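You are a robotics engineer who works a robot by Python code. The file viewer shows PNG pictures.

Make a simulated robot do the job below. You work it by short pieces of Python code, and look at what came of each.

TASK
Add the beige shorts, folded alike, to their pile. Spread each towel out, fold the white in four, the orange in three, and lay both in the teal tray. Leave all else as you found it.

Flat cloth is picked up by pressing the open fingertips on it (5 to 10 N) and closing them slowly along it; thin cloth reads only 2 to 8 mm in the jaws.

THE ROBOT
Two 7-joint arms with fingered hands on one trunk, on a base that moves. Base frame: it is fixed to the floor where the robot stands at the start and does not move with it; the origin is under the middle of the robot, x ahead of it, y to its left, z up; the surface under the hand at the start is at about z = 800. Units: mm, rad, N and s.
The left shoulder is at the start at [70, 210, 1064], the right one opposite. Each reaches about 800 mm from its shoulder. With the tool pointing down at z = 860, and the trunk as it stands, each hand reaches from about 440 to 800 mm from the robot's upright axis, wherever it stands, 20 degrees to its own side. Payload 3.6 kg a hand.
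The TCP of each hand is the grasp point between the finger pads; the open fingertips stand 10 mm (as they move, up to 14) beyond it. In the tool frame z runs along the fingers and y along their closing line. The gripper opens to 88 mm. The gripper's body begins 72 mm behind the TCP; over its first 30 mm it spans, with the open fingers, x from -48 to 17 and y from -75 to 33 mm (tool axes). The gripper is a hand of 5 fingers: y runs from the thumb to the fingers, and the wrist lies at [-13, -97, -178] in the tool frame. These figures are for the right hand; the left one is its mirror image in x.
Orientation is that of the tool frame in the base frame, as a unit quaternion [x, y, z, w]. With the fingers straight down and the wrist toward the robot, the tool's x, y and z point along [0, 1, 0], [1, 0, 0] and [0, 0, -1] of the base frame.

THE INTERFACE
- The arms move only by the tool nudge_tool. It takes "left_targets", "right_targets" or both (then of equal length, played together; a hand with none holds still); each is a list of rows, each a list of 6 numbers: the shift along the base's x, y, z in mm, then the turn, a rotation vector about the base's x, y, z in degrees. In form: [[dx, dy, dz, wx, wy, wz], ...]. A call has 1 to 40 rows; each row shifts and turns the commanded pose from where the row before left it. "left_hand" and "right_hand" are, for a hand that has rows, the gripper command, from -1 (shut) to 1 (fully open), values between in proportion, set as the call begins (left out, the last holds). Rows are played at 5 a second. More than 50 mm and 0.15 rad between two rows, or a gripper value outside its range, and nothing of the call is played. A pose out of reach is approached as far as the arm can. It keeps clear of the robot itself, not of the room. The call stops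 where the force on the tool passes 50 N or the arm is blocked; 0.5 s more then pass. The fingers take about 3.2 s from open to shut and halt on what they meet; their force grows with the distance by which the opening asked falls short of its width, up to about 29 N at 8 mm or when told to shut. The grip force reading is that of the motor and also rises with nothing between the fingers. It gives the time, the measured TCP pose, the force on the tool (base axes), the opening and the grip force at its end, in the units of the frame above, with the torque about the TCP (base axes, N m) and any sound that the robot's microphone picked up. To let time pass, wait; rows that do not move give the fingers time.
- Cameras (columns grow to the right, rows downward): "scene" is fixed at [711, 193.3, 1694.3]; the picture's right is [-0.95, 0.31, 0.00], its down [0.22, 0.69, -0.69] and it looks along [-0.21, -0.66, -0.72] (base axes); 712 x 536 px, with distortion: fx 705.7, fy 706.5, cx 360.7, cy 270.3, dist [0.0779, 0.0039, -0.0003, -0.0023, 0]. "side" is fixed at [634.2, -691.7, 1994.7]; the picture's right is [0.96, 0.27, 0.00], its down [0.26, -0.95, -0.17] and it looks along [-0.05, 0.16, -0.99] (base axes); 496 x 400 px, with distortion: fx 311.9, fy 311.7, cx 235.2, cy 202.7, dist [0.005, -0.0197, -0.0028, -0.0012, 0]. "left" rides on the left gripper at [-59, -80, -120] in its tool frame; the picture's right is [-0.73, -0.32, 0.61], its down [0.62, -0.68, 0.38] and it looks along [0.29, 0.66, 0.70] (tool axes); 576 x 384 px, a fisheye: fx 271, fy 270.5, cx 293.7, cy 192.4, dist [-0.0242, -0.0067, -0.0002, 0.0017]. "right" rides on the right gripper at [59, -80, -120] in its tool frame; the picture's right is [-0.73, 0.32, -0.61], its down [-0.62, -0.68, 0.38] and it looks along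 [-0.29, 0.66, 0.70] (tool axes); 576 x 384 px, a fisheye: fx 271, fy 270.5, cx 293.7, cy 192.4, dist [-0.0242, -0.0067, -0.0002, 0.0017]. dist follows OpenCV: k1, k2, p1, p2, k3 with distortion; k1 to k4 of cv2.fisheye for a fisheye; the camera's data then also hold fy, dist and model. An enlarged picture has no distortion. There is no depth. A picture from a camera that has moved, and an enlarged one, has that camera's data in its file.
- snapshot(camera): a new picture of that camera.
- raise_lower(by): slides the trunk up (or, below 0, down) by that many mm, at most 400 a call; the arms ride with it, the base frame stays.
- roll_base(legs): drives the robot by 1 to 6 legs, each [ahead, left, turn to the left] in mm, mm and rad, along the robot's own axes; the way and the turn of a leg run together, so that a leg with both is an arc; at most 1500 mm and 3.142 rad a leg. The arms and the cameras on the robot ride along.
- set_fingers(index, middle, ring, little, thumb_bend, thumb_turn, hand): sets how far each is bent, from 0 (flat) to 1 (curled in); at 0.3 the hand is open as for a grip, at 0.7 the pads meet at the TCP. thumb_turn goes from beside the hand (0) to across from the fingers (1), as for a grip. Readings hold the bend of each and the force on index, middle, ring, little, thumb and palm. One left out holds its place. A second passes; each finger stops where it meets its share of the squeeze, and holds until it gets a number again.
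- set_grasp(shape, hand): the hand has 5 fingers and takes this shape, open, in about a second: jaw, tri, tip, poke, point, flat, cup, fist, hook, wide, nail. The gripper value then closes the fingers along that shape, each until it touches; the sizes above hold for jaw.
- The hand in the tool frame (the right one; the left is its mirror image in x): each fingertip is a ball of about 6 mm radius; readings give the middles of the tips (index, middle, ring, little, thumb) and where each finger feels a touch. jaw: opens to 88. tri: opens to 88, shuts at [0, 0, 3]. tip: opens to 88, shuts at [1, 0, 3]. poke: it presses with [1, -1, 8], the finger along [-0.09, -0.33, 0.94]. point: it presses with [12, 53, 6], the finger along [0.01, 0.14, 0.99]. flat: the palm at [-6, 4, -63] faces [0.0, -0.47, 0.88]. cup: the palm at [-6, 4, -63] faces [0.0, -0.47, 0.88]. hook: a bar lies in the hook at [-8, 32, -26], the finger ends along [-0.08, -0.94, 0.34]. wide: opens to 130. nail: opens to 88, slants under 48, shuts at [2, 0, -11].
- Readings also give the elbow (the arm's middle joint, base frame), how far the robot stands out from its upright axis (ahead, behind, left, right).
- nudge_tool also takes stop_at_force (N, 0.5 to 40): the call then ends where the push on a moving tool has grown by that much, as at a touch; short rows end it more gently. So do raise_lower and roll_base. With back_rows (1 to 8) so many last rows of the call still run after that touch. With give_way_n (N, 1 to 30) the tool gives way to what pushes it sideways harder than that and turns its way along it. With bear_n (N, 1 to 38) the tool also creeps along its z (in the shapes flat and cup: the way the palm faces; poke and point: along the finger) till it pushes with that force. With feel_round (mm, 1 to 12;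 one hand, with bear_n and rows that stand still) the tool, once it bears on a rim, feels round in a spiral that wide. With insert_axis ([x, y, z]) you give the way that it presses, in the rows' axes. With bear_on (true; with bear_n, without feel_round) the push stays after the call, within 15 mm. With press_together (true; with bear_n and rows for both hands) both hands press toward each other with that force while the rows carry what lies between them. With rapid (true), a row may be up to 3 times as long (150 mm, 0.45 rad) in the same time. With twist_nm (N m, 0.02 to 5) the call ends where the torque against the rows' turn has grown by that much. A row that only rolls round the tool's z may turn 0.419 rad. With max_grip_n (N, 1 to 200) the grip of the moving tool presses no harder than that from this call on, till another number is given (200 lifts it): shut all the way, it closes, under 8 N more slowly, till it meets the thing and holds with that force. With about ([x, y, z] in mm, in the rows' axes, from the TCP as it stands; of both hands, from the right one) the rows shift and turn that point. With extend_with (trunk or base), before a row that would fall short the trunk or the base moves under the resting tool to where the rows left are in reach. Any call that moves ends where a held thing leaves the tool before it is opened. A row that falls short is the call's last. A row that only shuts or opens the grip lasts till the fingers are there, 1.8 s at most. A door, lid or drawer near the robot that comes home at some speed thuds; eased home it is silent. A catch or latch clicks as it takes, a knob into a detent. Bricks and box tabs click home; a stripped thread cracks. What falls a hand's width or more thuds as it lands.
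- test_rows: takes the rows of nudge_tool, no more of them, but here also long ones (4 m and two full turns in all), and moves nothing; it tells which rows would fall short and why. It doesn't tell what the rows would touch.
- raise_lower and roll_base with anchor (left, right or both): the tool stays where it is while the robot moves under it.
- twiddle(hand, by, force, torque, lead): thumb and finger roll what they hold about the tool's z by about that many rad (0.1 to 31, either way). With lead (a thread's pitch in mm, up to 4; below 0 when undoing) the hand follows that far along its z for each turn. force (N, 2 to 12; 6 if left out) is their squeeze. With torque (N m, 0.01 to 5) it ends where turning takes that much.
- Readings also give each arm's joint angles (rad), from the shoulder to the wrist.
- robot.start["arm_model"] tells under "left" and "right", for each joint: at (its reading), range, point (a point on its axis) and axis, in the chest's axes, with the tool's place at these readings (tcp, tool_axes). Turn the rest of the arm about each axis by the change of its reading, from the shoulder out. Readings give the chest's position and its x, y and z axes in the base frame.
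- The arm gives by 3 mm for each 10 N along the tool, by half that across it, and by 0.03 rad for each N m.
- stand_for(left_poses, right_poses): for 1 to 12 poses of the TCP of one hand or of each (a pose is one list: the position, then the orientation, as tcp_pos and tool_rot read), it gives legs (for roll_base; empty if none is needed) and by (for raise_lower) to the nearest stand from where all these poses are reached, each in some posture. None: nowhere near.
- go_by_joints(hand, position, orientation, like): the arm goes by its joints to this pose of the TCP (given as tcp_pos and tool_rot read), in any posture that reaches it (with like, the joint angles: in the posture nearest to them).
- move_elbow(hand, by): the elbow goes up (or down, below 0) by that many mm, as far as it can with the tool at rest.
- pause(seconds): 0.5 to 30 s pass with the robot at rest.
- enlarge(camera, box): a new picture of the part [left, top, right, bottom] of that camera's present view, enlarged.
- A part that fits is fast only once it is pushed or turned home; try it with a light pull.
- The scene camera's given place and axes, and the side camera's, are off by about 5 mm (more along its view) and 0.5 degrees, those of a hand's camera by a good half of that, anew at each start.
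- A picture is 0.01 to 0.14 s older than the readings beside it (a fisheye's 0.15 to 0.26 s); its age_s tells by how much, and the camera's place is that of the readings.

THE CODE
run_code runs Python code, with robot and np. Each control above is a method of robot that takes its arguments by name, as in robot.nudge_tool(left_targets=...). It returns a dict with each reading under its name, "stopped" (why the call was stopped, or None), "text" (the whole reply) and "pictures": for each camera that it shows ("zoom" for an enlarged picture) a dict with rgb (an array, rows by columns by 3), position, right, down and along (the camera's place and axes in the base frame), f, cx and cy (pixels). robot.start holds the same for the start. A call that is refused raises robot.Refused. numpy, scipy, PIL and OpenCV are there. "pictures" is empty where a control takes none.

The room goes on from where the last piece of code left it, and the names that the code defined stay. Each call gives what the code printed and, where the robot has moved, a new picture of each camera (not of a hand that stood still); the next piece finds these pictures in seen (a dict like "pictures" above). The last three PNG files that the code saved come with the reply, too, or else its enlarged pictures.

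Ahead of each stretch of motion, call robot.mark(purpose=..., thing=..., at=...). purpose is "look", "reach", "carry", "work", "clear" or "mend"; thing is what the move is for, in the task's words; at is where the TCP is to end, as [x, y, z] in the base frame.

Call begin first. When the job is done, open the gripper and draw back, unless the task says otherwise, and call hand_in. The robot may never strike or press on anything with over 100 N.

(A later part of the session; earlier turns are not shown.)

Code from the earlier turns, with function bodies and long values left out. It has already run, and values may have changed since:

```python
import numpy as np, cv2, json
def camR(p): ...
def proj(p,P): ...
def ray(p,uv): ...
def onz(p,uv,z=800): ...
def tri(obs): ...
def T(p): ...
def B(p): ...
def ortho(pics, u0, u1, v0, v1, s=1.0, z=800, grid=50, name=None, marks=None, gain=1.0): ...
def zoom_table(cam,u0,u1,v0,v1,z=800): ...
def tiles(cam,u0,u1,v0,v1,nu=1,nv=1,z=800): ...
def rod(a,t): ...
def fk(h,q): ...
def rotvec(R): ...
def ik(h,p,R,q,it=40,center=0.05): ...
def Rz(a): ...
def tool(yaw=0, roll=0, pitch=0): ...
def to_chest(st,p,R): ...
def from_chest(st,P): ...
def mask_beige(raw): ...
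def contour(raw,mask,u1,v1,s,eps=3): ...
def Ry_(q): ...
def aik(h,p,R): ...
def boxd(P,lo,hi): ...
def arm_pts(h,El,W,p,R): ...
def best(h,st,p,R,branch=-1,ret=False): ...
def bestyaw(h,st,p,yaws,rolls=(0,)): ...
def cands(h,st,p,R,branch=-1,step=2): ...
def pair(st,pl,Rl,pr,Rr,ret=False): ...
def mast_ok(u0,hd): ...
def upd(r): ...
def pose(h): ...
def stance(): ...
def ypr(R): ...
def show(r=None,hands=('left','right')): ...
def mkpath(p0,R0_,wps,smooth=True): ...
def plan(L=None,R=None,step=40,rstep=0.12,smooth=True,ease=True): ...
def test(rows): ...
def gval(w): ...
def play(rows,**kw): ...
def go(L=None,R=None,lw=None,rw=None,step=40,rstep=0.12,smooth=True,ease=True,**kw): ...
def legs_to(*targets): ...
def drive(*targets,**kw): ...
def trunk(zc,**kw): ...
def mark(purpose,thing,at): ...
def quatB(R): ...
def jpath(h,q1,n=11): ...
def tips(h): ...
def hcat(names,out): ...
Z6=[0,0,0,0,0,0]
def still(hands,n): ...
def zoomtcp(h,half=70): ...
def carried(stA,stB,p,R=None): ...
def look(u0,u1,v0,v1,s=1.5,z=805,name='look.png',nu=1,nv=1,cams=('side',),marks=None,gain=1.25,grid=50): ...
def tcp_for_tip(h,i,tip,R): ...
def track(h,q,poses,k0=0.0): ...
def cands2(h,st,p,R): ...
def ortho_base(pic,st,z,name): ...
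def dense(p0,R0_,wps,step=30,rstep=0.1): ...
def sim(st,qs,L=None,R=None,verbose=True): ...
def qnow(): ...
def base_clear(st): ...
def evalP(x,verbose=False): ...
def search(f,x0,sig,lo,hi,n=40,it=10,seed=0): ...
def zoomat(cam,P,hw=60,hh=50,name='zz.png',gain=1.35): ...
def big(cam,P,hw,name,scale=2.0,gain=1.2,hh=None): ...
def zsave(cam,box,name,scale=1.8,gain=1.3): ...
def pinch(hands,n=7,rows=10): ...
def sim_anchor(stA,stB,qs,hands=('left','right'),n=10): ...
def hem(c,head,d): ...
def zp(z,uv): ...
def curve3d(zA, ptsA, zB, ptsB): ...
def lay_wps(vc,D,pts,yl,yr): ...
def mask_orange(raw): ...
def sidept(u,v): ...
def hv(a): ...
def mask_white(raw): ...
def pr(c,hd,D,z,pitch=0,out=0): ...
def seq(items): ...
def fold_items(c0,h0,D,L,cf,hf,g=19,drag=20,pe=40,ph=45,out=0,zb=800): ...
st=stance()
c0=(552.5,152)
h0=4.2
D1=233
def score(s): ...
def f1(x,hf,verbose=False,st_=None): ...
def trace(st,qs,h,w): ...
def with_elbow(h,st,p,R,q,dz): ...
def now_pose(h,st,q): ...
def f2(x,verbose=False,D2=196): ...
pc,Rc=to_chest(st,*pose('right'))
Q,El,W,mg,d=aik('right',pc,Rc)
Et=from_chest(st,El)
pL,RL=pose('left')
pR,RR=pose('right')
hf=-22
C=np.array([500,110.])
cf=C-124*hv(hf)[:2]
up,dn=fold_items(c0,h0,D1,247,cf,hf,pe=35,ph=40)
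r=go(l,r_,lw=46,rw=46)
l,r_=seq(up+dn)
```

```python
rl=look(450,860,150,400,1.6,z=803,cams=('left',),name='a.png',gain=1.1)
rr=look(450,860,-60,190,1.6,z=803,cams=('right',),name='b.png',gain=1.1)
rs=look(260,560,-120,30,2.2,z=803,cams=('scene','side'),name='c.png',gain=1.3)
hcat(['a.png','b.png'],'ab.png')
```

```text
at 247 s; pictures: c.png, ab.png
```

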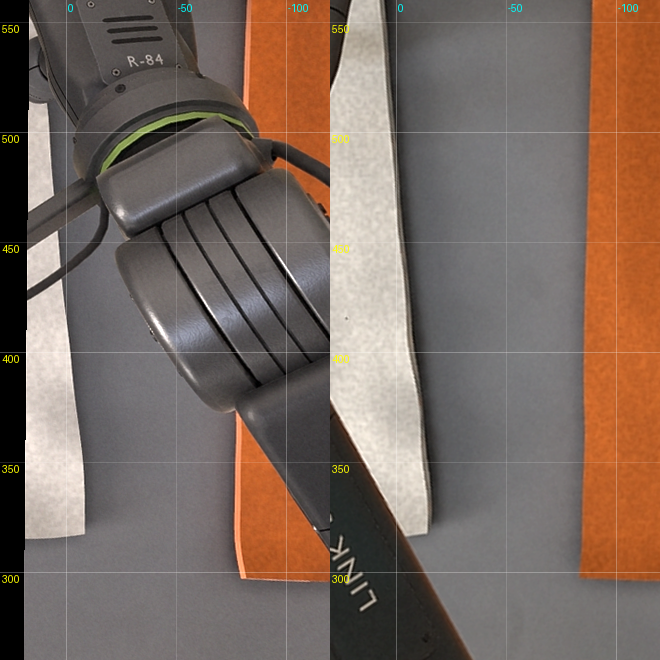

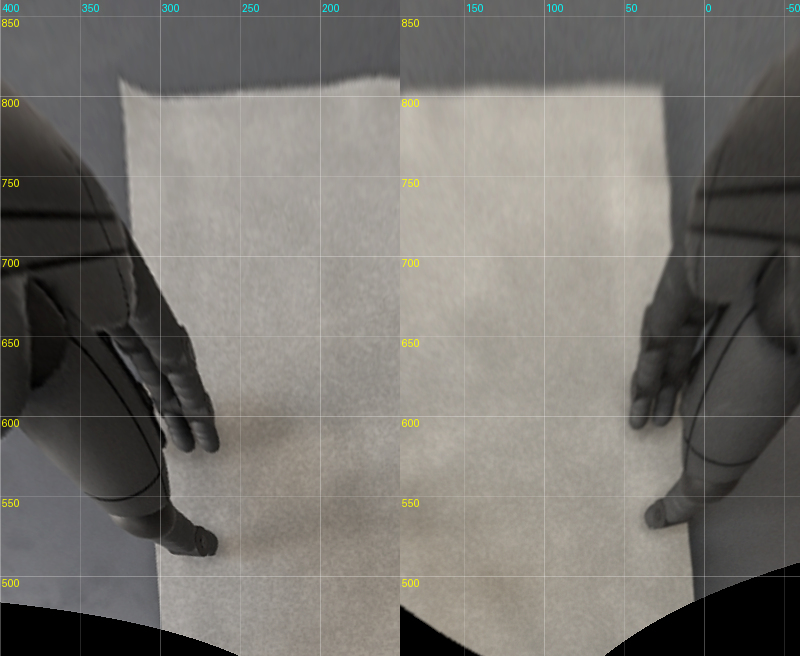

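```python
def pinch2(hands,shift=None,n=7,rows=10,first=5):
    rows0={h+'_targets':[list(B(np.array(shift[h] if shift else [0,0,0],float)))+[0,0,0]]+[Z6]*(first-1) for h in hands}
    rows0={k:[[float(x) for x in r] for r in v] for k,v in rows0.items()}
    r=play(rows0,bear_n=n); show(hands=hands)
    r=play(still(hands,rows),bear_n=n,**{h+'_hand':-1 for h in hands}); show(hands=hands)
    for h in hands: print('   ',h,r[h+'_fingertips'])
    return r
mark('work','white towel',[559,40,810])
r=pinch2(('left','right'),{'left':[-2.5,4,0],'right':[-3,4,0]})
raws=look(240,860,-80,400,1.4,z=803,nu=2,nv=2)
zoomtcp('left'); zoomtcp('right'); hcat(['left_z.png','right_z.png'],'zz.png')
```

```text
stopped: None | t 247.9 | stance [ 101.24  122.69    0.15 1360.8 ]
  left p [543.2 272.  812.6] ypr [ 4. -0. -0.] F [-0.8 -0.2  8.8] w 45.8 gf 0.1 ff [0.0, 0.1, 0.1, 0.0, 0.1, 0.0] 
      q [0.075, 0.405, -0.7, 1.571, -0.15, -0.927, 0.934] el [ 216.  439. 1074.]
  right p [559.1  40.3 812.9] ypr [4. 0. 0.] F [0.4 0.1 5.8] w 45.5 gf 0.0 ff [0.0, 0.0, 0.1, 0.1, 0.1, 0.0] 
      q [0.079, 0.19, -0.599, 1.471, -0.175, -0.878, 0.651] el [ 220. -128. 1059.]
stopped: None | t 252.4 | stance [ 101.24  122.69    0.15 1360.6 ]
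  left p [542.2 271.3 813. ] ypr [ 4.  0. -0.] F [-1.  -2.1  5.9] w 0.0 gf 29.1 ff [0.0, 0.0, 0.0, 0.0, 0.0, 0.0] 
      q [0.073, 0.407, -0.698, 1.578, -0.143, -0.934, 0.929] el [ 216.  439. 1074.]
  right p [559.   40.  812.8] ypr [ 4.  0. -0.] F [-0.4 -0.8  7.3] w 0.0 gf 28.8 ff [0.1, 0.0, 0.1, 0.0, 0.0, 0.1] 
      q [0.077, 0.19, -0.599, 1.473, -0.173, -0.881, 0.649] el [ 220. -128. 1059.]
    left [[-6.3, 2.7, 4.0], [11.4, 3.6, 3.4], [24.5, 0.1, 0.9], [35.6, -0.1, -9.9], [2.0, -10.0, 2.8]]
    right [[4.9, 1.9, 3.2], [-5.7, 5.2, 3.0], [-22.8, -0.1, -0.3], [-35.9, 0.5, -10.6], [-0.3, -9.1, 2.6]]
at 252 s; pictures: scene, right, left, side, look.png, zz.png
```

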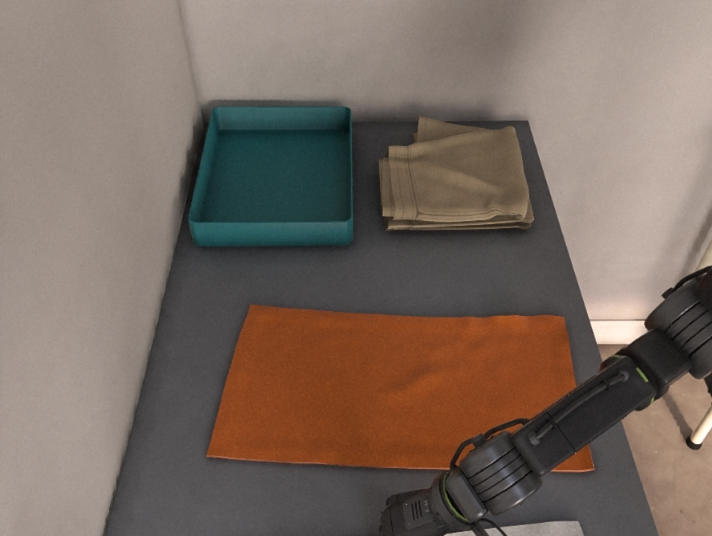

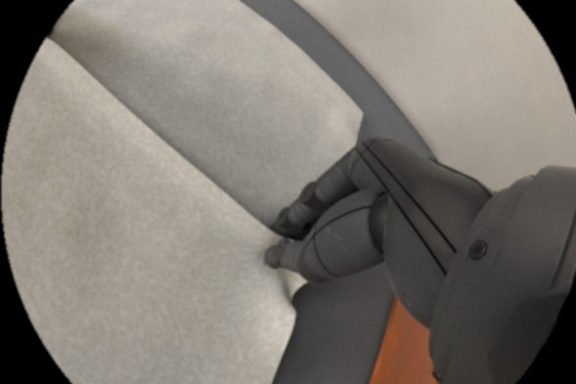

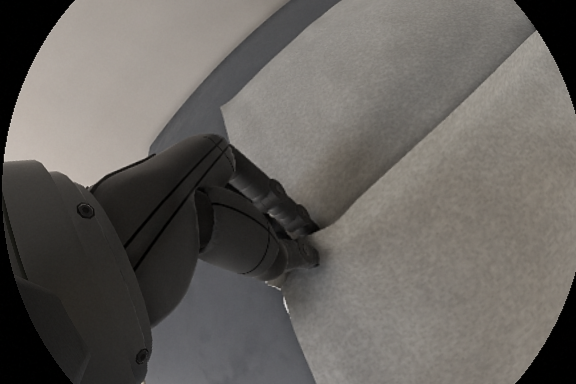

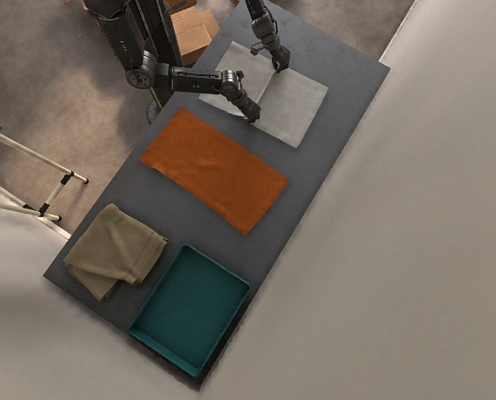

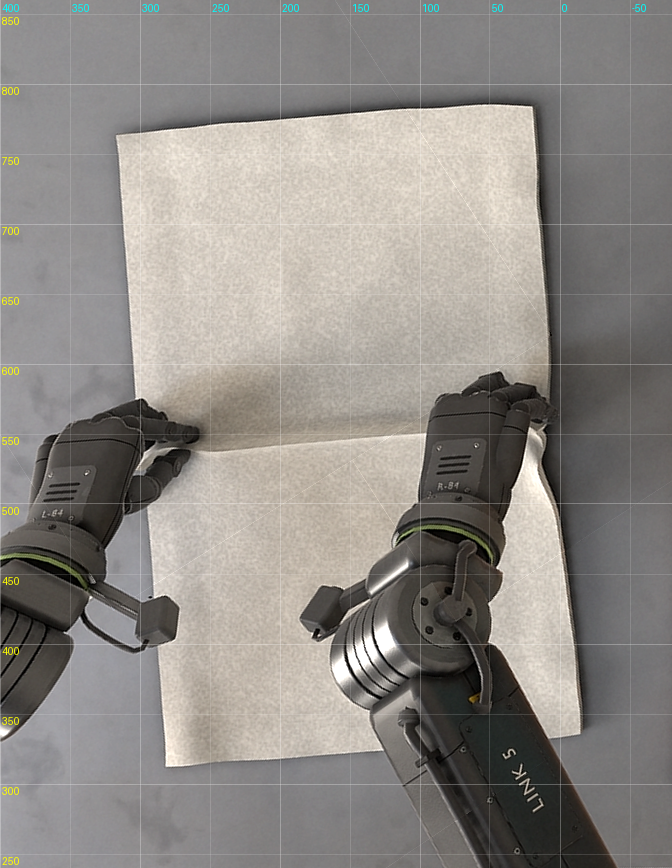

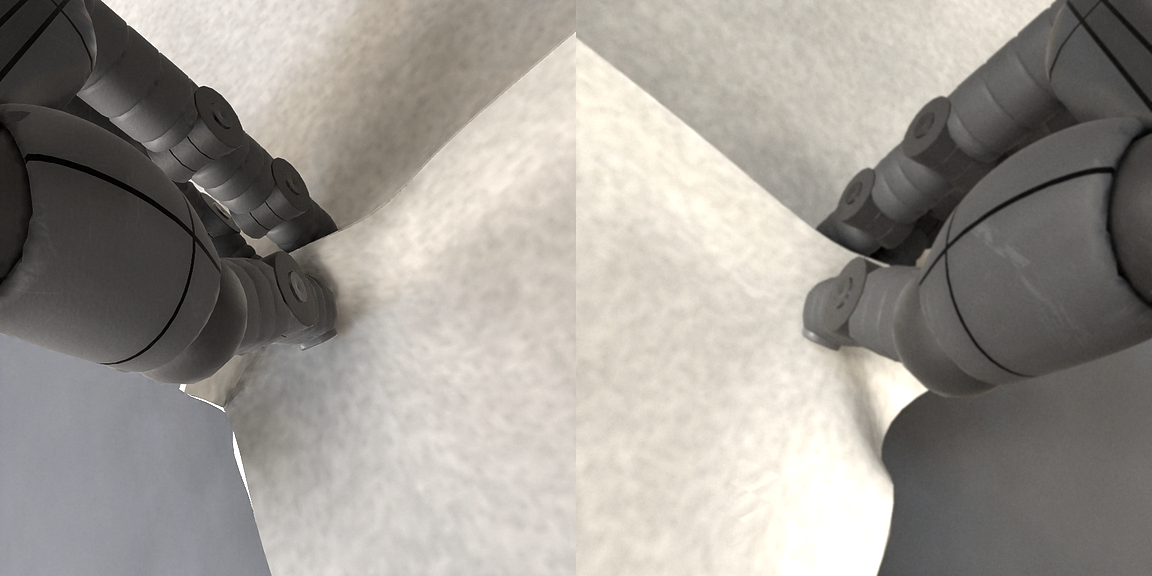

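```python
pL,RL=pose('left'); pR,RR=pose('right'); c0=((pL+pR)/2)[:2]; D1=np.linalg.norm(pL-pR); print(c0,D1)
hf=-22; C=np.array([500,115.]); cf=C-124*hv(hf)[:2]
up,dn=fold_items(c0,h0,D1+2,247,cf,hf,pe=35,ph=40)
l,r_=seq(up); mark('work','white towel',r_[-1][0])
r=go(l,r_,step=30); show()
big('side',[640,50,950],70,'a.png',scale=1.5); big('scene',[640,-50,930],150,'b.png',scale=1.5)
```

```text
[550.61 155.63] 231.8623298425167
stopped: None | t 255.8 | stance [ 101.24  122.69    0.15 1361.  ]
  left p [ 690.7  164.9 1047.6] ypr [-22.  -0.  40.] F [-1.7 -0.2 -0.9] w 0.0 gf 28.9 ff [0.1, 0.0, 0.0, 0.1, 0.1, 0.0] 
      q [0.408, 0.438, -0.805, 1.742, -0.274, -0.557, 0.888] el [ 305.  446. 1106.]
  right p [ 602.9  -52.7 1047.1] ypr [-22.  -0.  40.] F [0.2 5.7 0.4] w 0.0 gf 28.6 ff [0.1, 0.0, 0.1, 0.1, 0.1, 0.1] 
      q [-0.068, 0.227, -0.487, 2.061, -0.937, -1.086, 1.063] el [ 177. -141. 1058.]
at 256 s; pictures: scene, right, left, side, a.png, b.png
```

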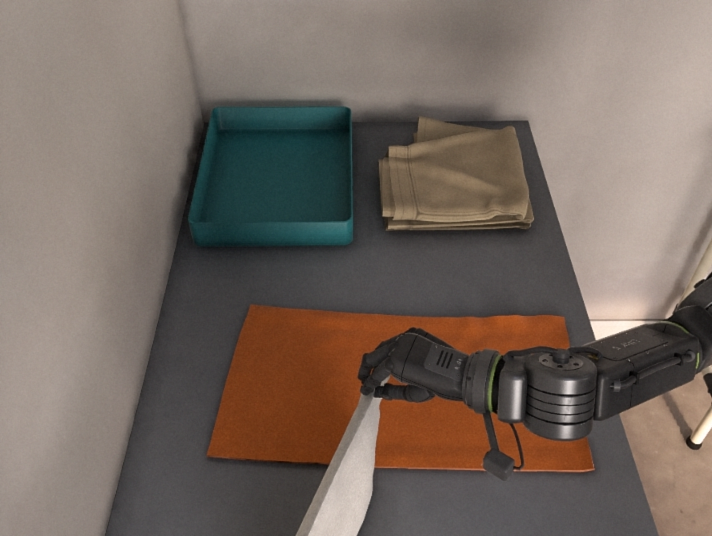

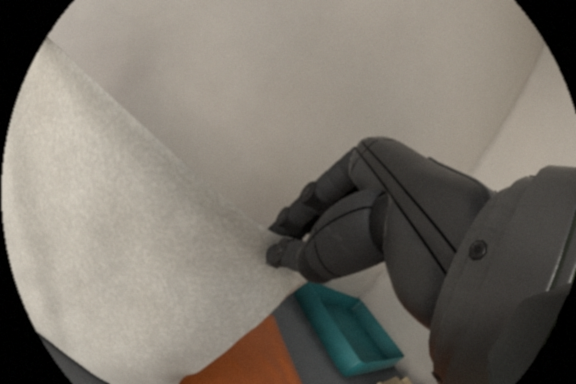

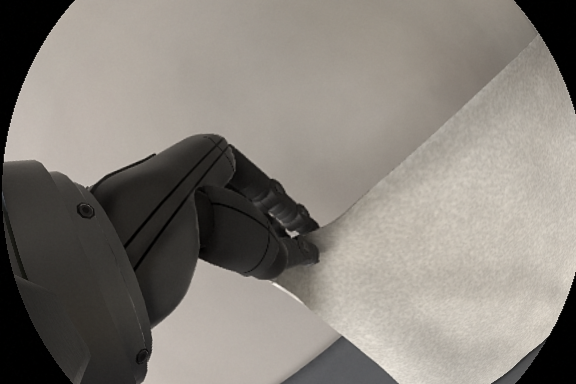

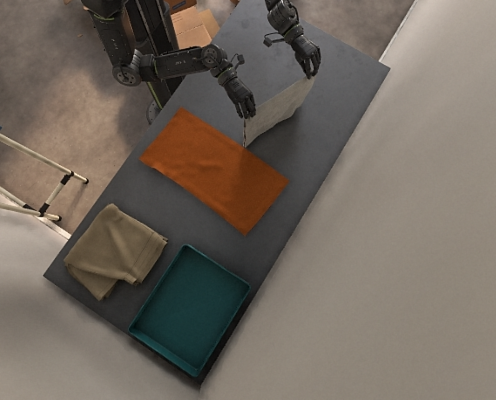

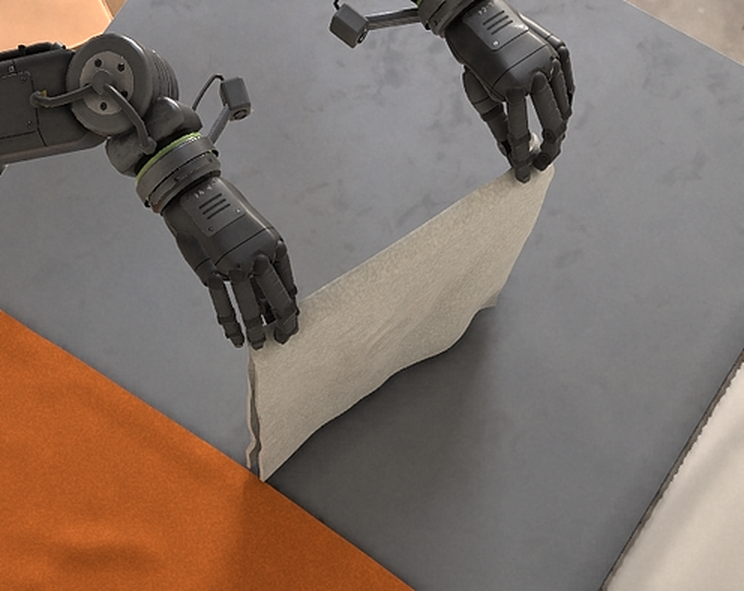

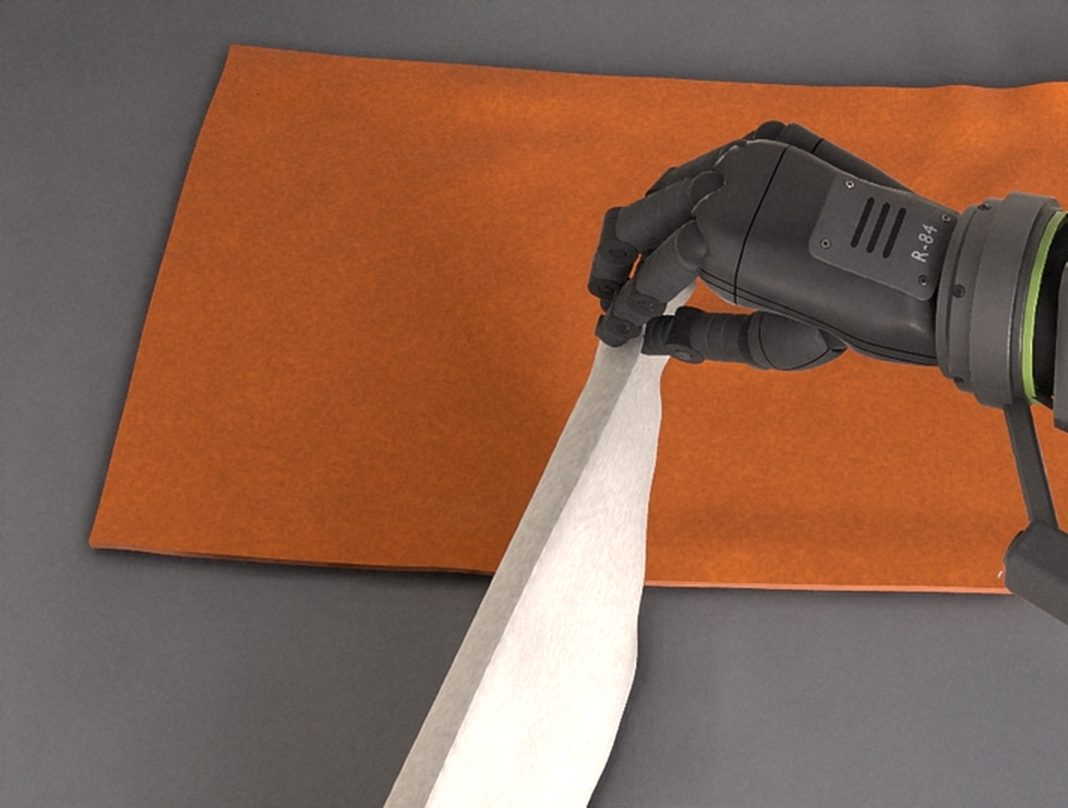

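```python
C=np.array([500,125.]); cf=C-124*hv(hf)[:2]
up,dn=fold_items(c0,h0,D1-1,247,cf,hf,pe=35,ph=40)
l,r_=seq(dn); t=test(plan(l,r_,step=25)); mark('work','white towel',r_[-1][0])
if 'every row' in t:
    r=go(l,r_,step=25); show()
    raws=look(260,760,-150,400,1.7,z=806,nu=2,nv=2)
```

```text
16 rows: every row is in reach
stopped: None | t 263.5 | stance [ 101.24  122.69    0.15 1360.9 ]
  left p [444.9 271.4 821.5] ypr [-22.  -0.  35.] F [-0.3  0.4  0.5] w 0.0 gf 29.1 ff [0.1, 0.0, 0.1, 0.0, 0.0, 0.0] 
      q [-0.524, 0.133, -0.089, 1.576, -0.855, 0.335, 0.82] el [  46.  373. 1083.]
  right p [358.6  57.5 821.5] ypr [-22.   0.  35.] F [0.7 3.2 2. ] w 0.0 gf 29.0 ff [0.0, 0.0, 0.0, 0.1, 0.1, 0.0] 
      q [-0.429, 0.103, -0.878, 1.415, -1.672, -1.267, 2.007] el [  61.  -95. 1074.]
at 264 s; pictures: scene, right, left, side, look.png
```

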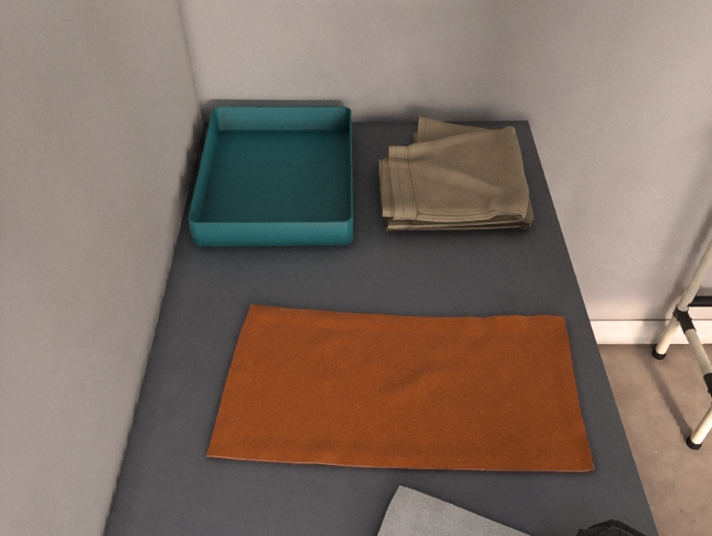

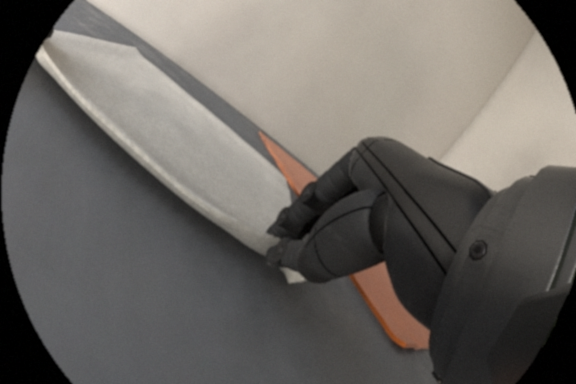

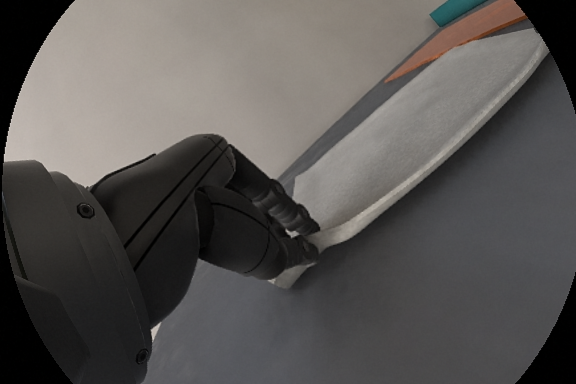

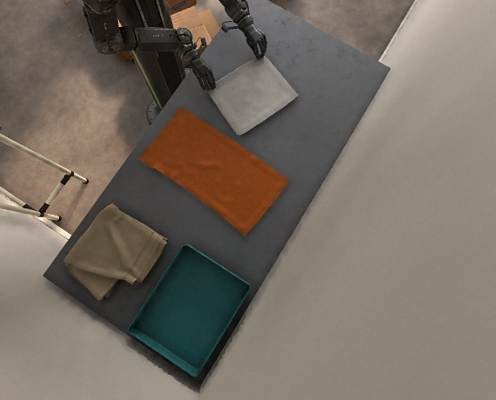

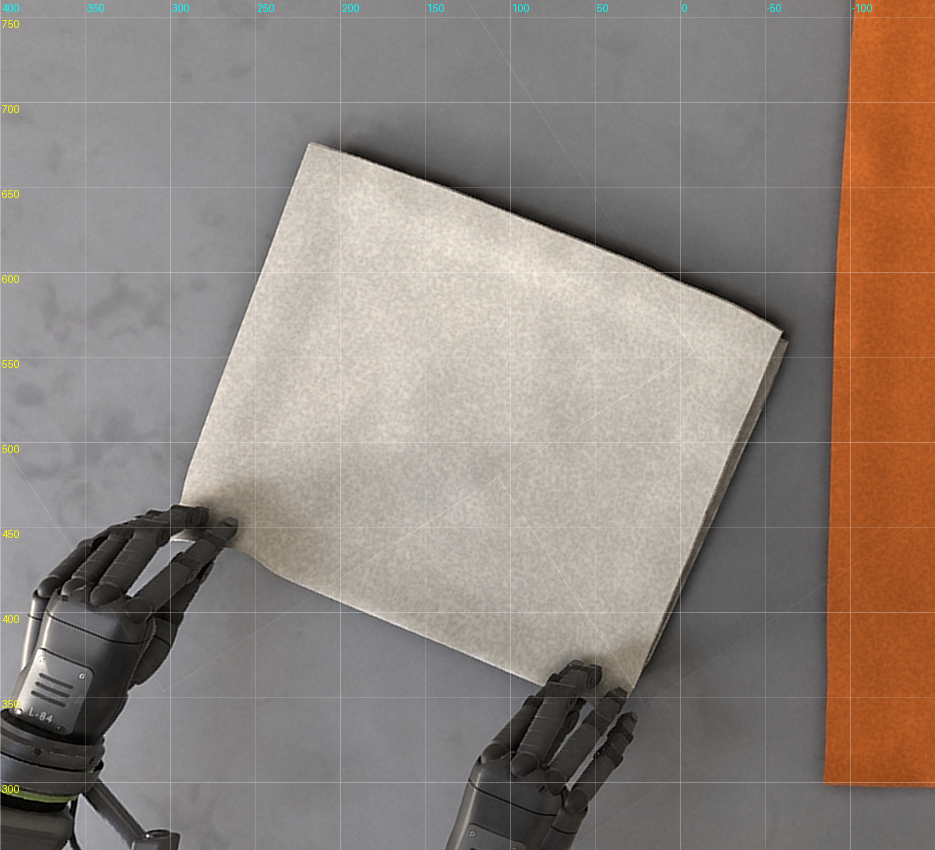

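```python
def release(hands,d,w=66,n=9):
    rows={}
    prof=np.array([0.5,1,1,1,1,1,1,1,1,1,1,1][:n]); prof=prof/prof.sum()
    for h in hands:
        dd=np.array(d[h] if isinstance(d,dict) else d,float)
        rows[h+'_targets']=[[float(x) for x in B(dd*k)]+[0,0,0] for k in prof]
    return play(rows,**{h+'_hand':gval(w) for h in hands})
mark('clear','white towel',pose('right')[0]+[-6,2,14])
r=release(('left','right'),-6*hv(hf)+[0,0,14],66,10); show()
raws=look(260,760,-150,400,1.5,z=806,nu=2,nv=2)
zoomtcp('left'); zoomtcp('right'); hcat(['left_z.png','right_z.png'],'zz.png')
```

```text
stopped: None | t 267.2 | stance [ 101.24  122.69    0.15 1360.8 ]
  left p [439.6 274.  835. ] ypr [-22.  -0.  35.] F [-0.5  0.4 -1.2] w 65.0 gf 0.1 ff [0.1, 0.0, 0.1, 0.1, 0.1, 0.0] 
      q [-0.56, 0.169, -0.108, 1.651, -0.853, 0.291, 0.852] el [  36.  383. 1089.]
  right p [352.7  59.9 835.8] ypr [-22.   0.  35.] F [-0.1  3.4  1.1] w 67.5 gf 0.1 ff [0.0, 0.0, 0.0, 0.1, 0.1, 0.1] 
      q [-0.463, 0.115, -0.885, 1.489, -1.672, -1.272, 1.96] el [  52.  -99. 1078.]
at 267 s; pictures: scene, right, left, side, look.png, zz.png
```

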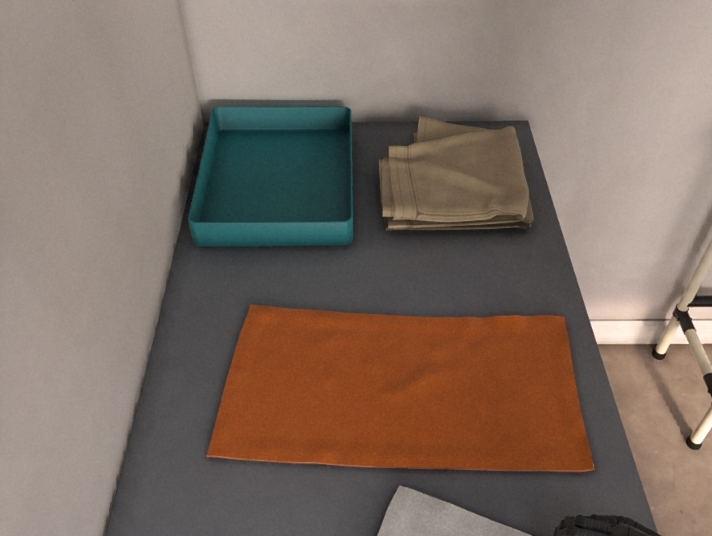

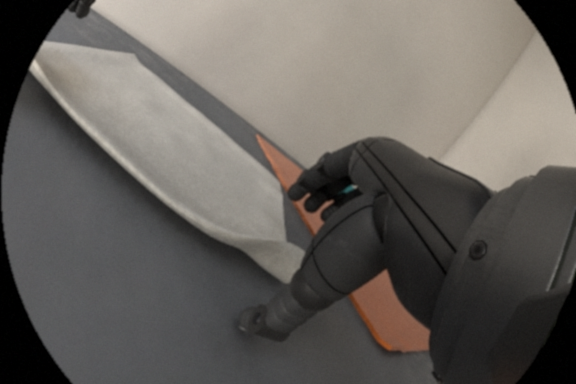

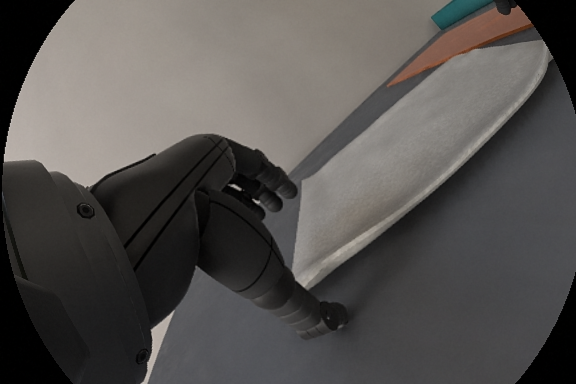

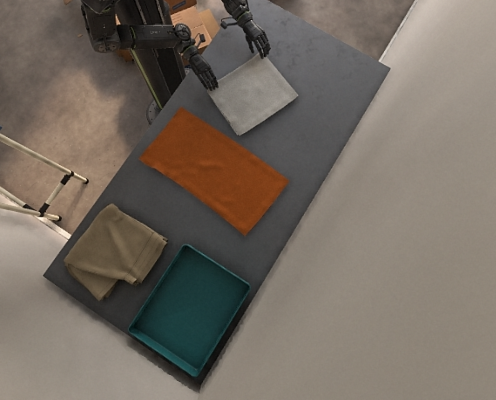

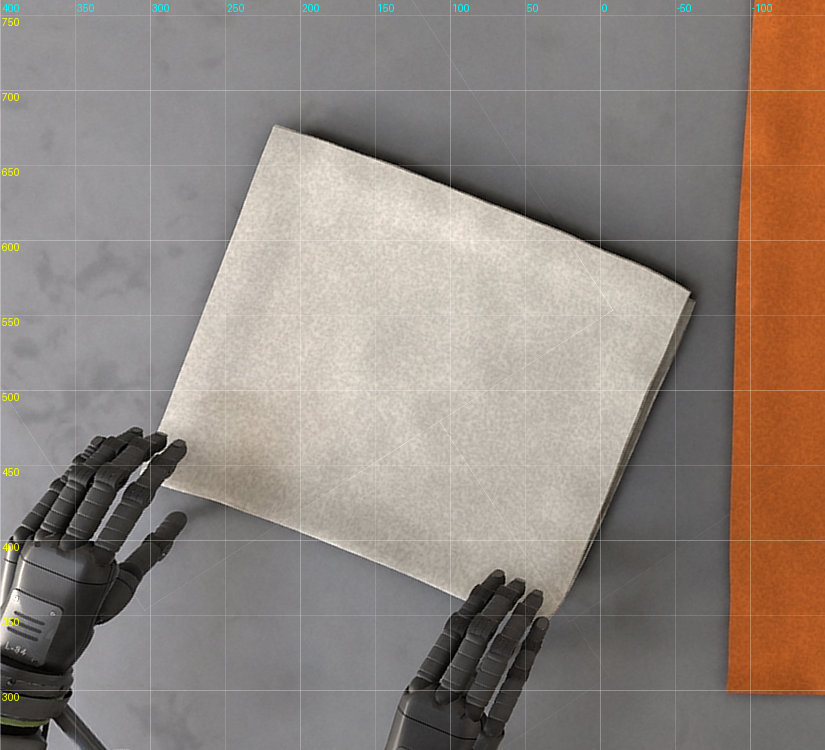

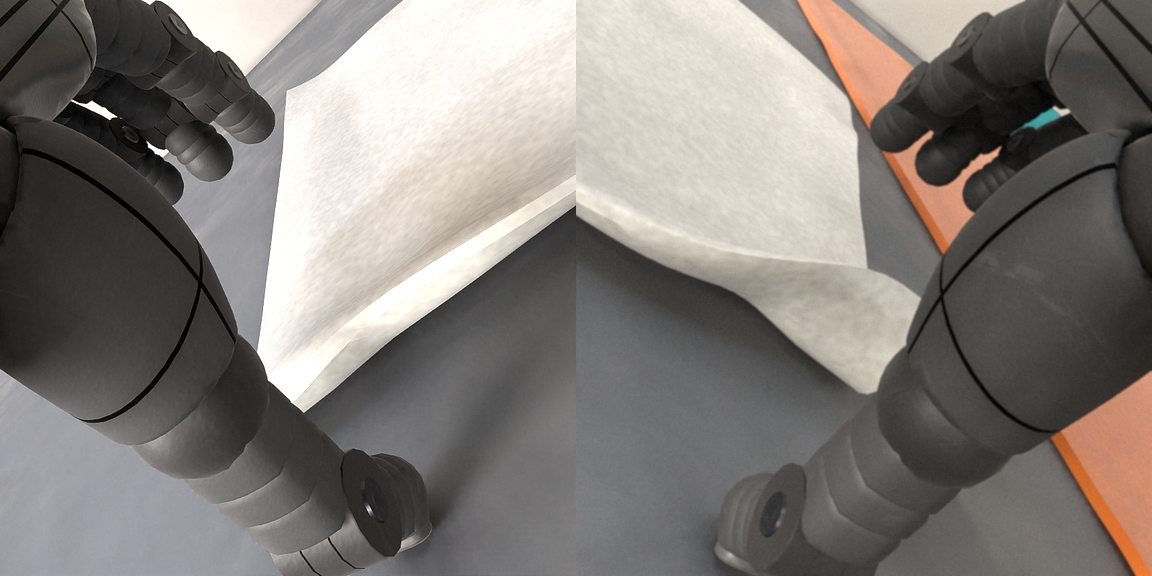

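```python
st=stance(); q0=qnow()
C=np.array([506,128.]); h2=68.1; D2=194
def carry_items(stA,stB,item):
    c,hd=item[0],item[1]; p=carried(stA,stB,[c[0],c[1],item[3]]); return (p[:2],hd+stB[2]-stA[2])+tuple(item[2:])
for B_ in [(140,-180,35),(140,-160,35),(130,-170,40),(150,-160,32)]:
  for hf2 in (48,56):
    stB=B_+(st[3],); print(B_,hf2,round(base_clear(stB)))
    pre=carry_items(stB,st,(C,h2,D2+6,868,0,4))
    pL,RL=pose('left'); pR,RR=pose('right')
    l,r_=seq([pre]); l=[(pL+[-4,2,30],RL)]+l; r_=[(pR+[-4,2,30],RR)]+r_
    s=sim(st,q0,l,r_,verbose=False); qB={h:s[h]['q'] for h in ('left','right')}; s0=score(s)
    cf2=np.array([510,105])-74*hv(hf2)[:2]
    up,dn=fold_items(C,h2,D2,148,cf2,hf2,pe=35,ph=35,out=4,g=22)
    l,r_=seq([(C,h2,D2,815,0,4)]+up+dn)
    s=sim(stB,qB,l,r_,verbose=False); print('  ',round(s0,2),round(score(s),2),'gap',s['gap'],{h:[float(s[h][k]) for k in ('err','q2min','q6','q4min','chest','dq')] for h in ('left','right')})
```

```text
(140, -180, 35) 48 66
   0.11 0.1 gap 37 {'left': [0.0, -0.03, 1.21, 1.44, 139.0, 0.04], 'right': [0.0, 0.05, 0.73, 1.05, 134.0, 0.04]}
(140, -180, 35) 56 66
   0.11 0.1 gap 37 {'left': [0.0, -0.03, 1.21, 1.39, 138.0, 0.04], 'right': [0.0, 0.19, 0.73, 1.05, 134.0, 0.04]}
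(140, -160, 35) 48 66
   0.05 0.05 gap 37 {'left': [0.0, -0.08, 1.2, 1.43, 135.0, 0.04], 'right': [0.0, 0.1, 0.73, 1.13, 144.0, 0.04]}
(140, -160, 35) 56 66
   0.05 0.05 gap 37 {'left': [0.0, -0.08, 1.2, 1.38, 135.0, 0.04], 'right': [0.0, 0.24, 0.73, 1.13, 144.0, 0.04]}
(130, -170, 40) 48 63
   0.04 0.03 gap 37 {'left': [0.0, -0.1, 1.2, 1.37, 134.0, 0.04], 'right': [0.0, 0.08, 0.71, 1.16, 145.0, 0.04]}
(130, -170, 40) 56 63
   0.04 0.03 gap 37 {'left': [0.0, -0.1, 1.2, 1.31, 134.0, 0.04], 'right': [0.0, 0.28, 0.71, 1.16, 157.0, 0.04]}
(150, -160, 32) 48 64
   0.07 0.07 gap 37 {'left': [0.0, -0.06, 1.2, 1.47, 134.0, 0.04], 'right': [0.0, 0.09, 0.75, 1.11, 135.0, 0.04]}
(150, -160, 32) 56 64
   0.07 0.07 gap 37 {'left': [0.0, -0.06, 1.2, 1.42, 134.0, 0.05], 'right': [0.0, 0.19, 0.75, 1.11, 135.0, 0.04]}
at 267 s; pictures: none, as the robot has not moved
```

```python
def arc_clear(stA,tg,n=10):
    u,v,hd=stA[:3]; th=np.radians(tg[2]-hd); d=(Rz(-hd)@[tg[0]-u,tg[1]-v,0])[:2]
    Vm=lambda t:np.array([[np.sin(t),-(1-np.cos(t))],[1-np.cos(t),np.sin(t)]])/t if abs(t)>1e-5 else np.eye(2)
    d=np.linalg.solve(Vm(th),d); o=[]
    for s in np.linspace(0,1,n+1):
        p=Rz(hd)[:2,:2]@(Vm(th*s)@d*s)+[u,v]; o.append((p[0],p[1],hd+np.degrees(th)*s))
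    return [round(base_clear(x)) for x in o],o
B_=(140,-180,35); stB=B_+(st[3],); print(arc_clear(st,B_)[0])
pre=carry_items(stB,st,(C,h2,D2+6,872,0,4))
l,r_=seq([pre]); l=[(pL+[-4,2,32],RL)]+l; r_=[(pR+[-4,2,32],RR)]+r_
t=test(plan(l,r_))
if 'every row' in t and min(arc_clear(st,B_)[0])>20:
    mark('reach','white towel',pr(C,h2,D2,872)[1][0])
    r=go(l,r_,lw=48,rw=48); show()
    if not r['stopped']:
        r=drive(B_); show()
    raws=look(260,760,-150,400,1.7,z=806,nu=2,nv=2)
```

```text
[42, 51, 61, 75, 92, 117, 142, 125, 107, 87, 66]
13 rows: every row is in reach
stopped: None | t 270.5 | stance [ 101.24  122.69    0.15 1360.7 ]
  left p [523.  249.3 872.1] ypr [29. -0. -0.] F [-0.9  0.  -0.3] w 47.2 gf 0.0 ff [0.1, 0.1, 0.0, 0.1, 0.0, 0.0] 
      q [-0.089, 0.086, -0.469, 1.782, -0.508, -1.311, 1.035] el [ 171.  348. 1053.]
  right p [633.8  81.8 872.2] ypr [37.  0.  0.] F [0.1 0.4 0.3] w 47.2 gf 0.1 ff [0.0, 0.0, 0.0, 0.1, 0.0, 0.0] 
      q [0.546, 0.346, -0.969, 1.321, 0.562, -0.78, 0.129] el [ 340. -167. 1116.]
stopped: None | t 272.8 | stance [ 137.18 -176.56   35.22 1360.7 ]
  left p [410.8 171.3 870.8] ypr [64. -0. -0.] F [-0.3  0.  -0.6] w 47.2 gf 0.1 ff [0.1, 0.0, 0.0, 0.1, 0.2, 0.0] 
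      q [-0.089, 0.086, -0.469, 1.778, -0.506, -1.307, 1.035] el [  67.   46. 1053.]
  right p [597.7  97.9 871.4] ypr [72.  0. -0.] F [-0.7 -0.5  0.6] w 47.2 gf 0.0 ff [0.0, 0.1, 0.0, 0.0, 0.0, 0.0] 
      q [0.546, 0.344, -0.969, 1.319, 0.562, -0.78, 0.131] el [ 502. -275. 1116.]
at 273 s; pictures: scene, right, left, side, look.png
```

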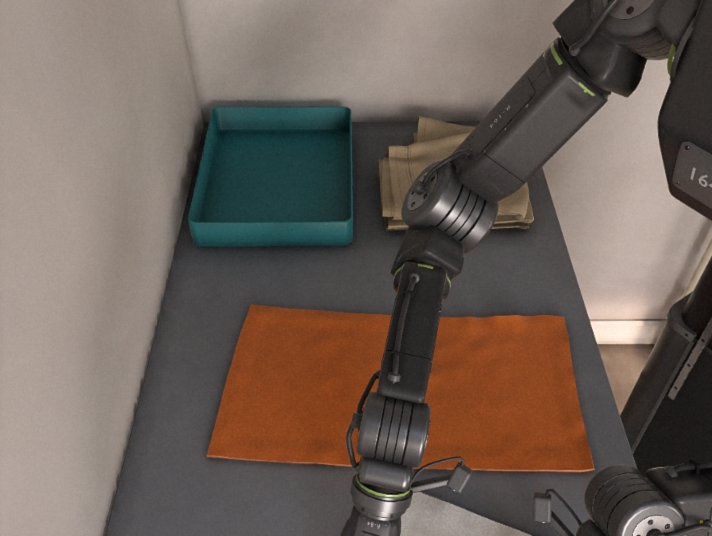

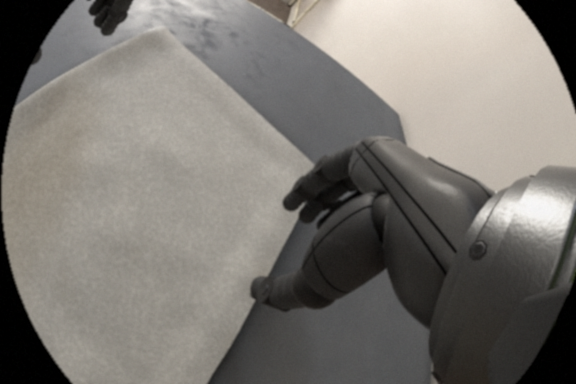

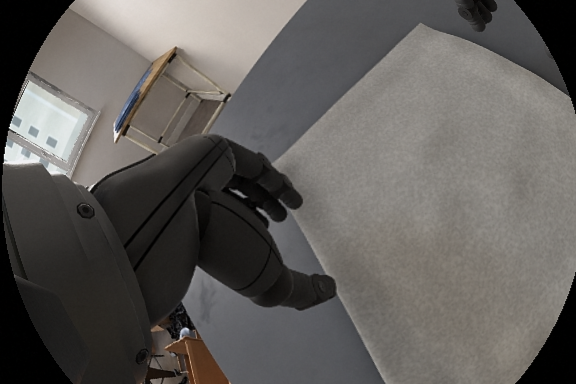

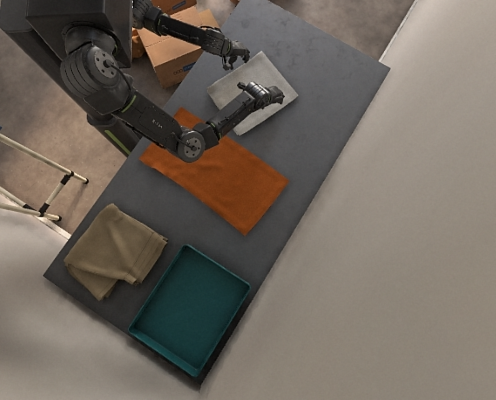

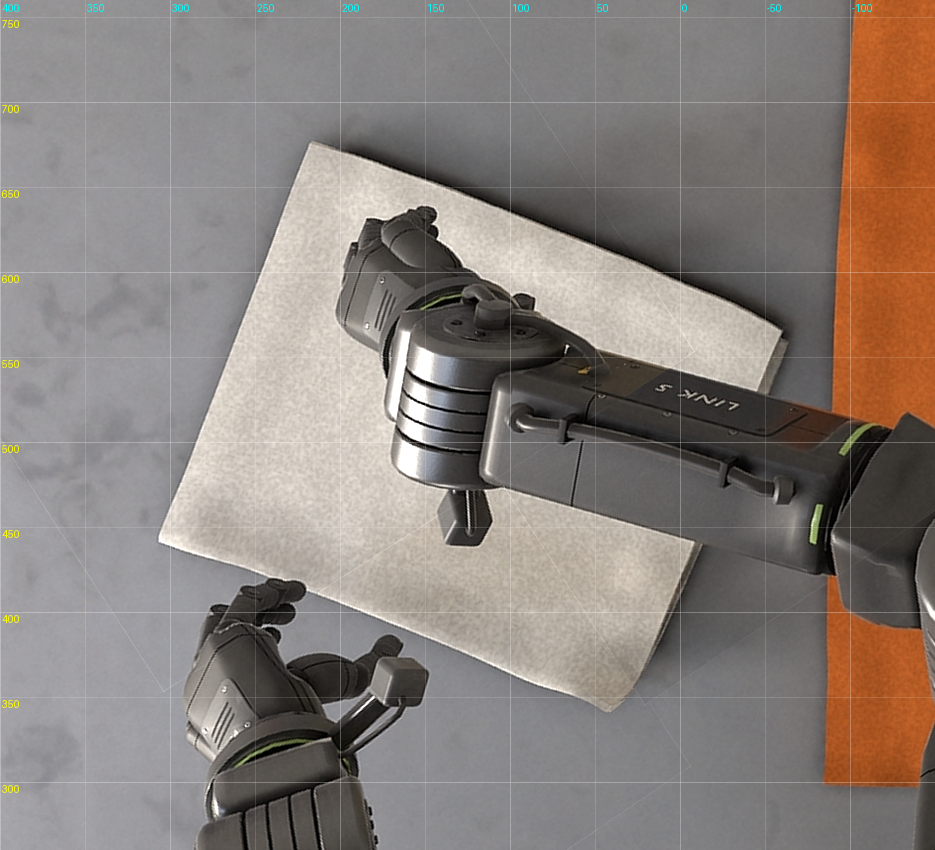

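```python
rl=look(300,720,-90,340,1.5,z=808,cams=('left','right'),name='a.png',gain=1.3)
big('side',[350,30,810],16,'b.png',scale=1.0); 
p=robot.snapshot(camera='scene')['pictures']['scene']; print(proj(p,B([350,30,820])),proj(p,B([563,-58,808])))
big('scene',[520,-30,810],60,'c.png',scale=1.0); hcat(['b.png','c.png'],'bc.png')
```

```text
[576.74 545.21] [400.38 482.95]
at 273 s; pictures: a.png, bc.png
```

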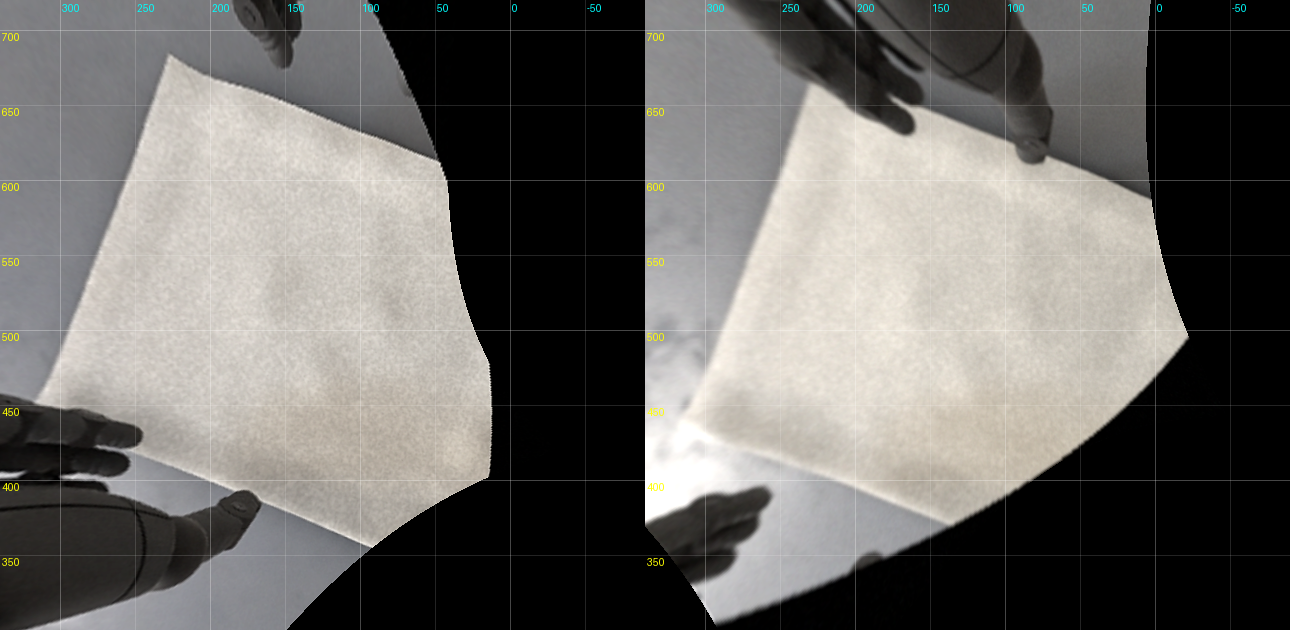

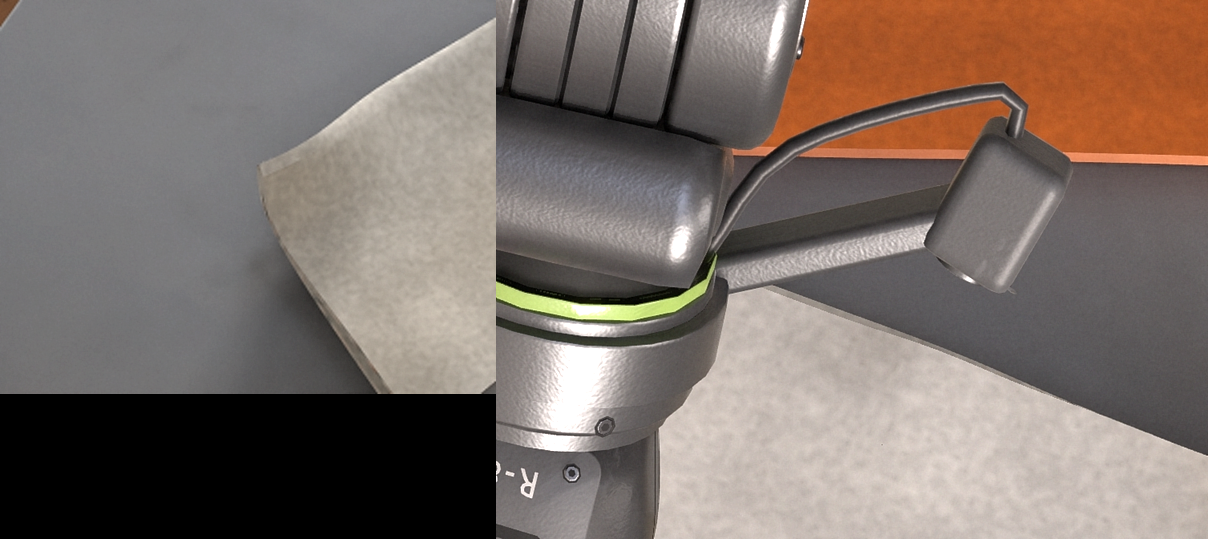

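```python
C=np.array([503,127.]); h2=69; D2=195
l,r_=seq([(C,h2,D2,822,0,3)]); print(l[0][0],r_[0][0])
mark('reach','white towel',r_[-1][0])
r=go(l,r_,step=20); show()
mark('work','white towel',r_[-1][0]-[0,0,8])
r=pinch2(('left','right'),None,n=8,first=4)
raws=look(280,740,-120,380,1.5,z=806,nu=2,nv=2)
zoomtcp('left',110); zoomtcp('right',110); hcat(['left_z.png','right_z.png'],'zz.png')
```

```text
[411.98 161.94 822.  ] [594.02  92.06 822.  ]
stopped: None | t 274.9 | stance [ 137.26 -176.84   35.22 1360.7 ]
  left p [412.3 159.3 822.8] ypr [66.  0.  0.] F [-0.7 -0.1 -0.3] w 47.2 gf 0.0 ff [0.0, 0.0, 0.1, 0.0, 0.1, 0.0] 
      q [-0.086, 0.045, -0.482, 1.59, -0.593, -1.185, 1.159] el [  75.   36. 1053.]
  right p [594.   90.1 822.6] ypr [72.  0.  0.] F [-0.2  0.3 -0.4] w 47.2 gf 0.0 ff [0.0, 0.0, 0.1, 0.0, 0.1, 0.0] 
      q [0.515, 0.288, -0.984, 1.147, 0.557, -0.637, 0.08] el [ 488. -266. 1107.]
stopped: None | t 276.4 | stance [ 137.26 -176.84   35.22 1360.9 ]
  left p [411.9 159.7 815.2] ypr [66.  0.  0.] F [-0.3  0.2  8.5] w 47.2 gf 0.0 ff [0.0, 0.0, 0.1, 0.0, 0.0, 0.0] 
      q [-0.08, 0.044, -0.478, 1.553, -0.6, -1.159, 1.176] el [  77.   37. 1053.]
  right p [594.1  90.4 815.9] ypr [72. -0.  0.] F [ 1.  -1.1  7.3] w 49.0 gf 0.0 ff [0.0, 0.0, 0.0, 0.1, 0.1, 0.0] 
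      q [0.518, 0.271, -0.99, 1.101, 0.565, -0.607, 0.063] el [ 486. -261. 1106.]
stopped: None | t 281.2 | stance [ 137.26 -176.84   35.22 1360.7 ]
  left p [412.4 159.3 816.7] ypr [66.  0.  0.] F [ 0.3 -0.7  8.5] w 0.0 gf 29.2 ff [0.1, 0.0, 0.0, 0.1, 0.1, 0.0] 
      q [-0.079, 0.04, -0.478, 1.557, -0.599, -1.164, 1.171] el [  78.   36. 1053.]
  right p [593.3  90.4 816.1] ypr [72.  0.  0.] F [-2.   0.1  7.7] w 0.0 gf 28.8 ff [0.0, 0.0, 0.0, 0.1, 0.0, 0.0] 
      q [0.52, 0.271, -0.99, 1.101, 0.571, -0.611, 0.059] el [ 486. -261. 1107.]
    left [[-6.5, 3.1, 4.2], [8.8, 2.5, 4.9], [23.4, 0.2, 1.6], [36.2, 0.6, -10.3], [0.1, -13.5, 2.9]]
    right [[5.1, 0.3, 3.6], [-10.3, -0.4, 3.2], [-24.0, -0.3, 0.6], [-34.8, -0.3, -10.5], [0.3, -15.1, 3.5]]
at 281 s; pictures: scene, right, left, side, look.png, zz.png
```

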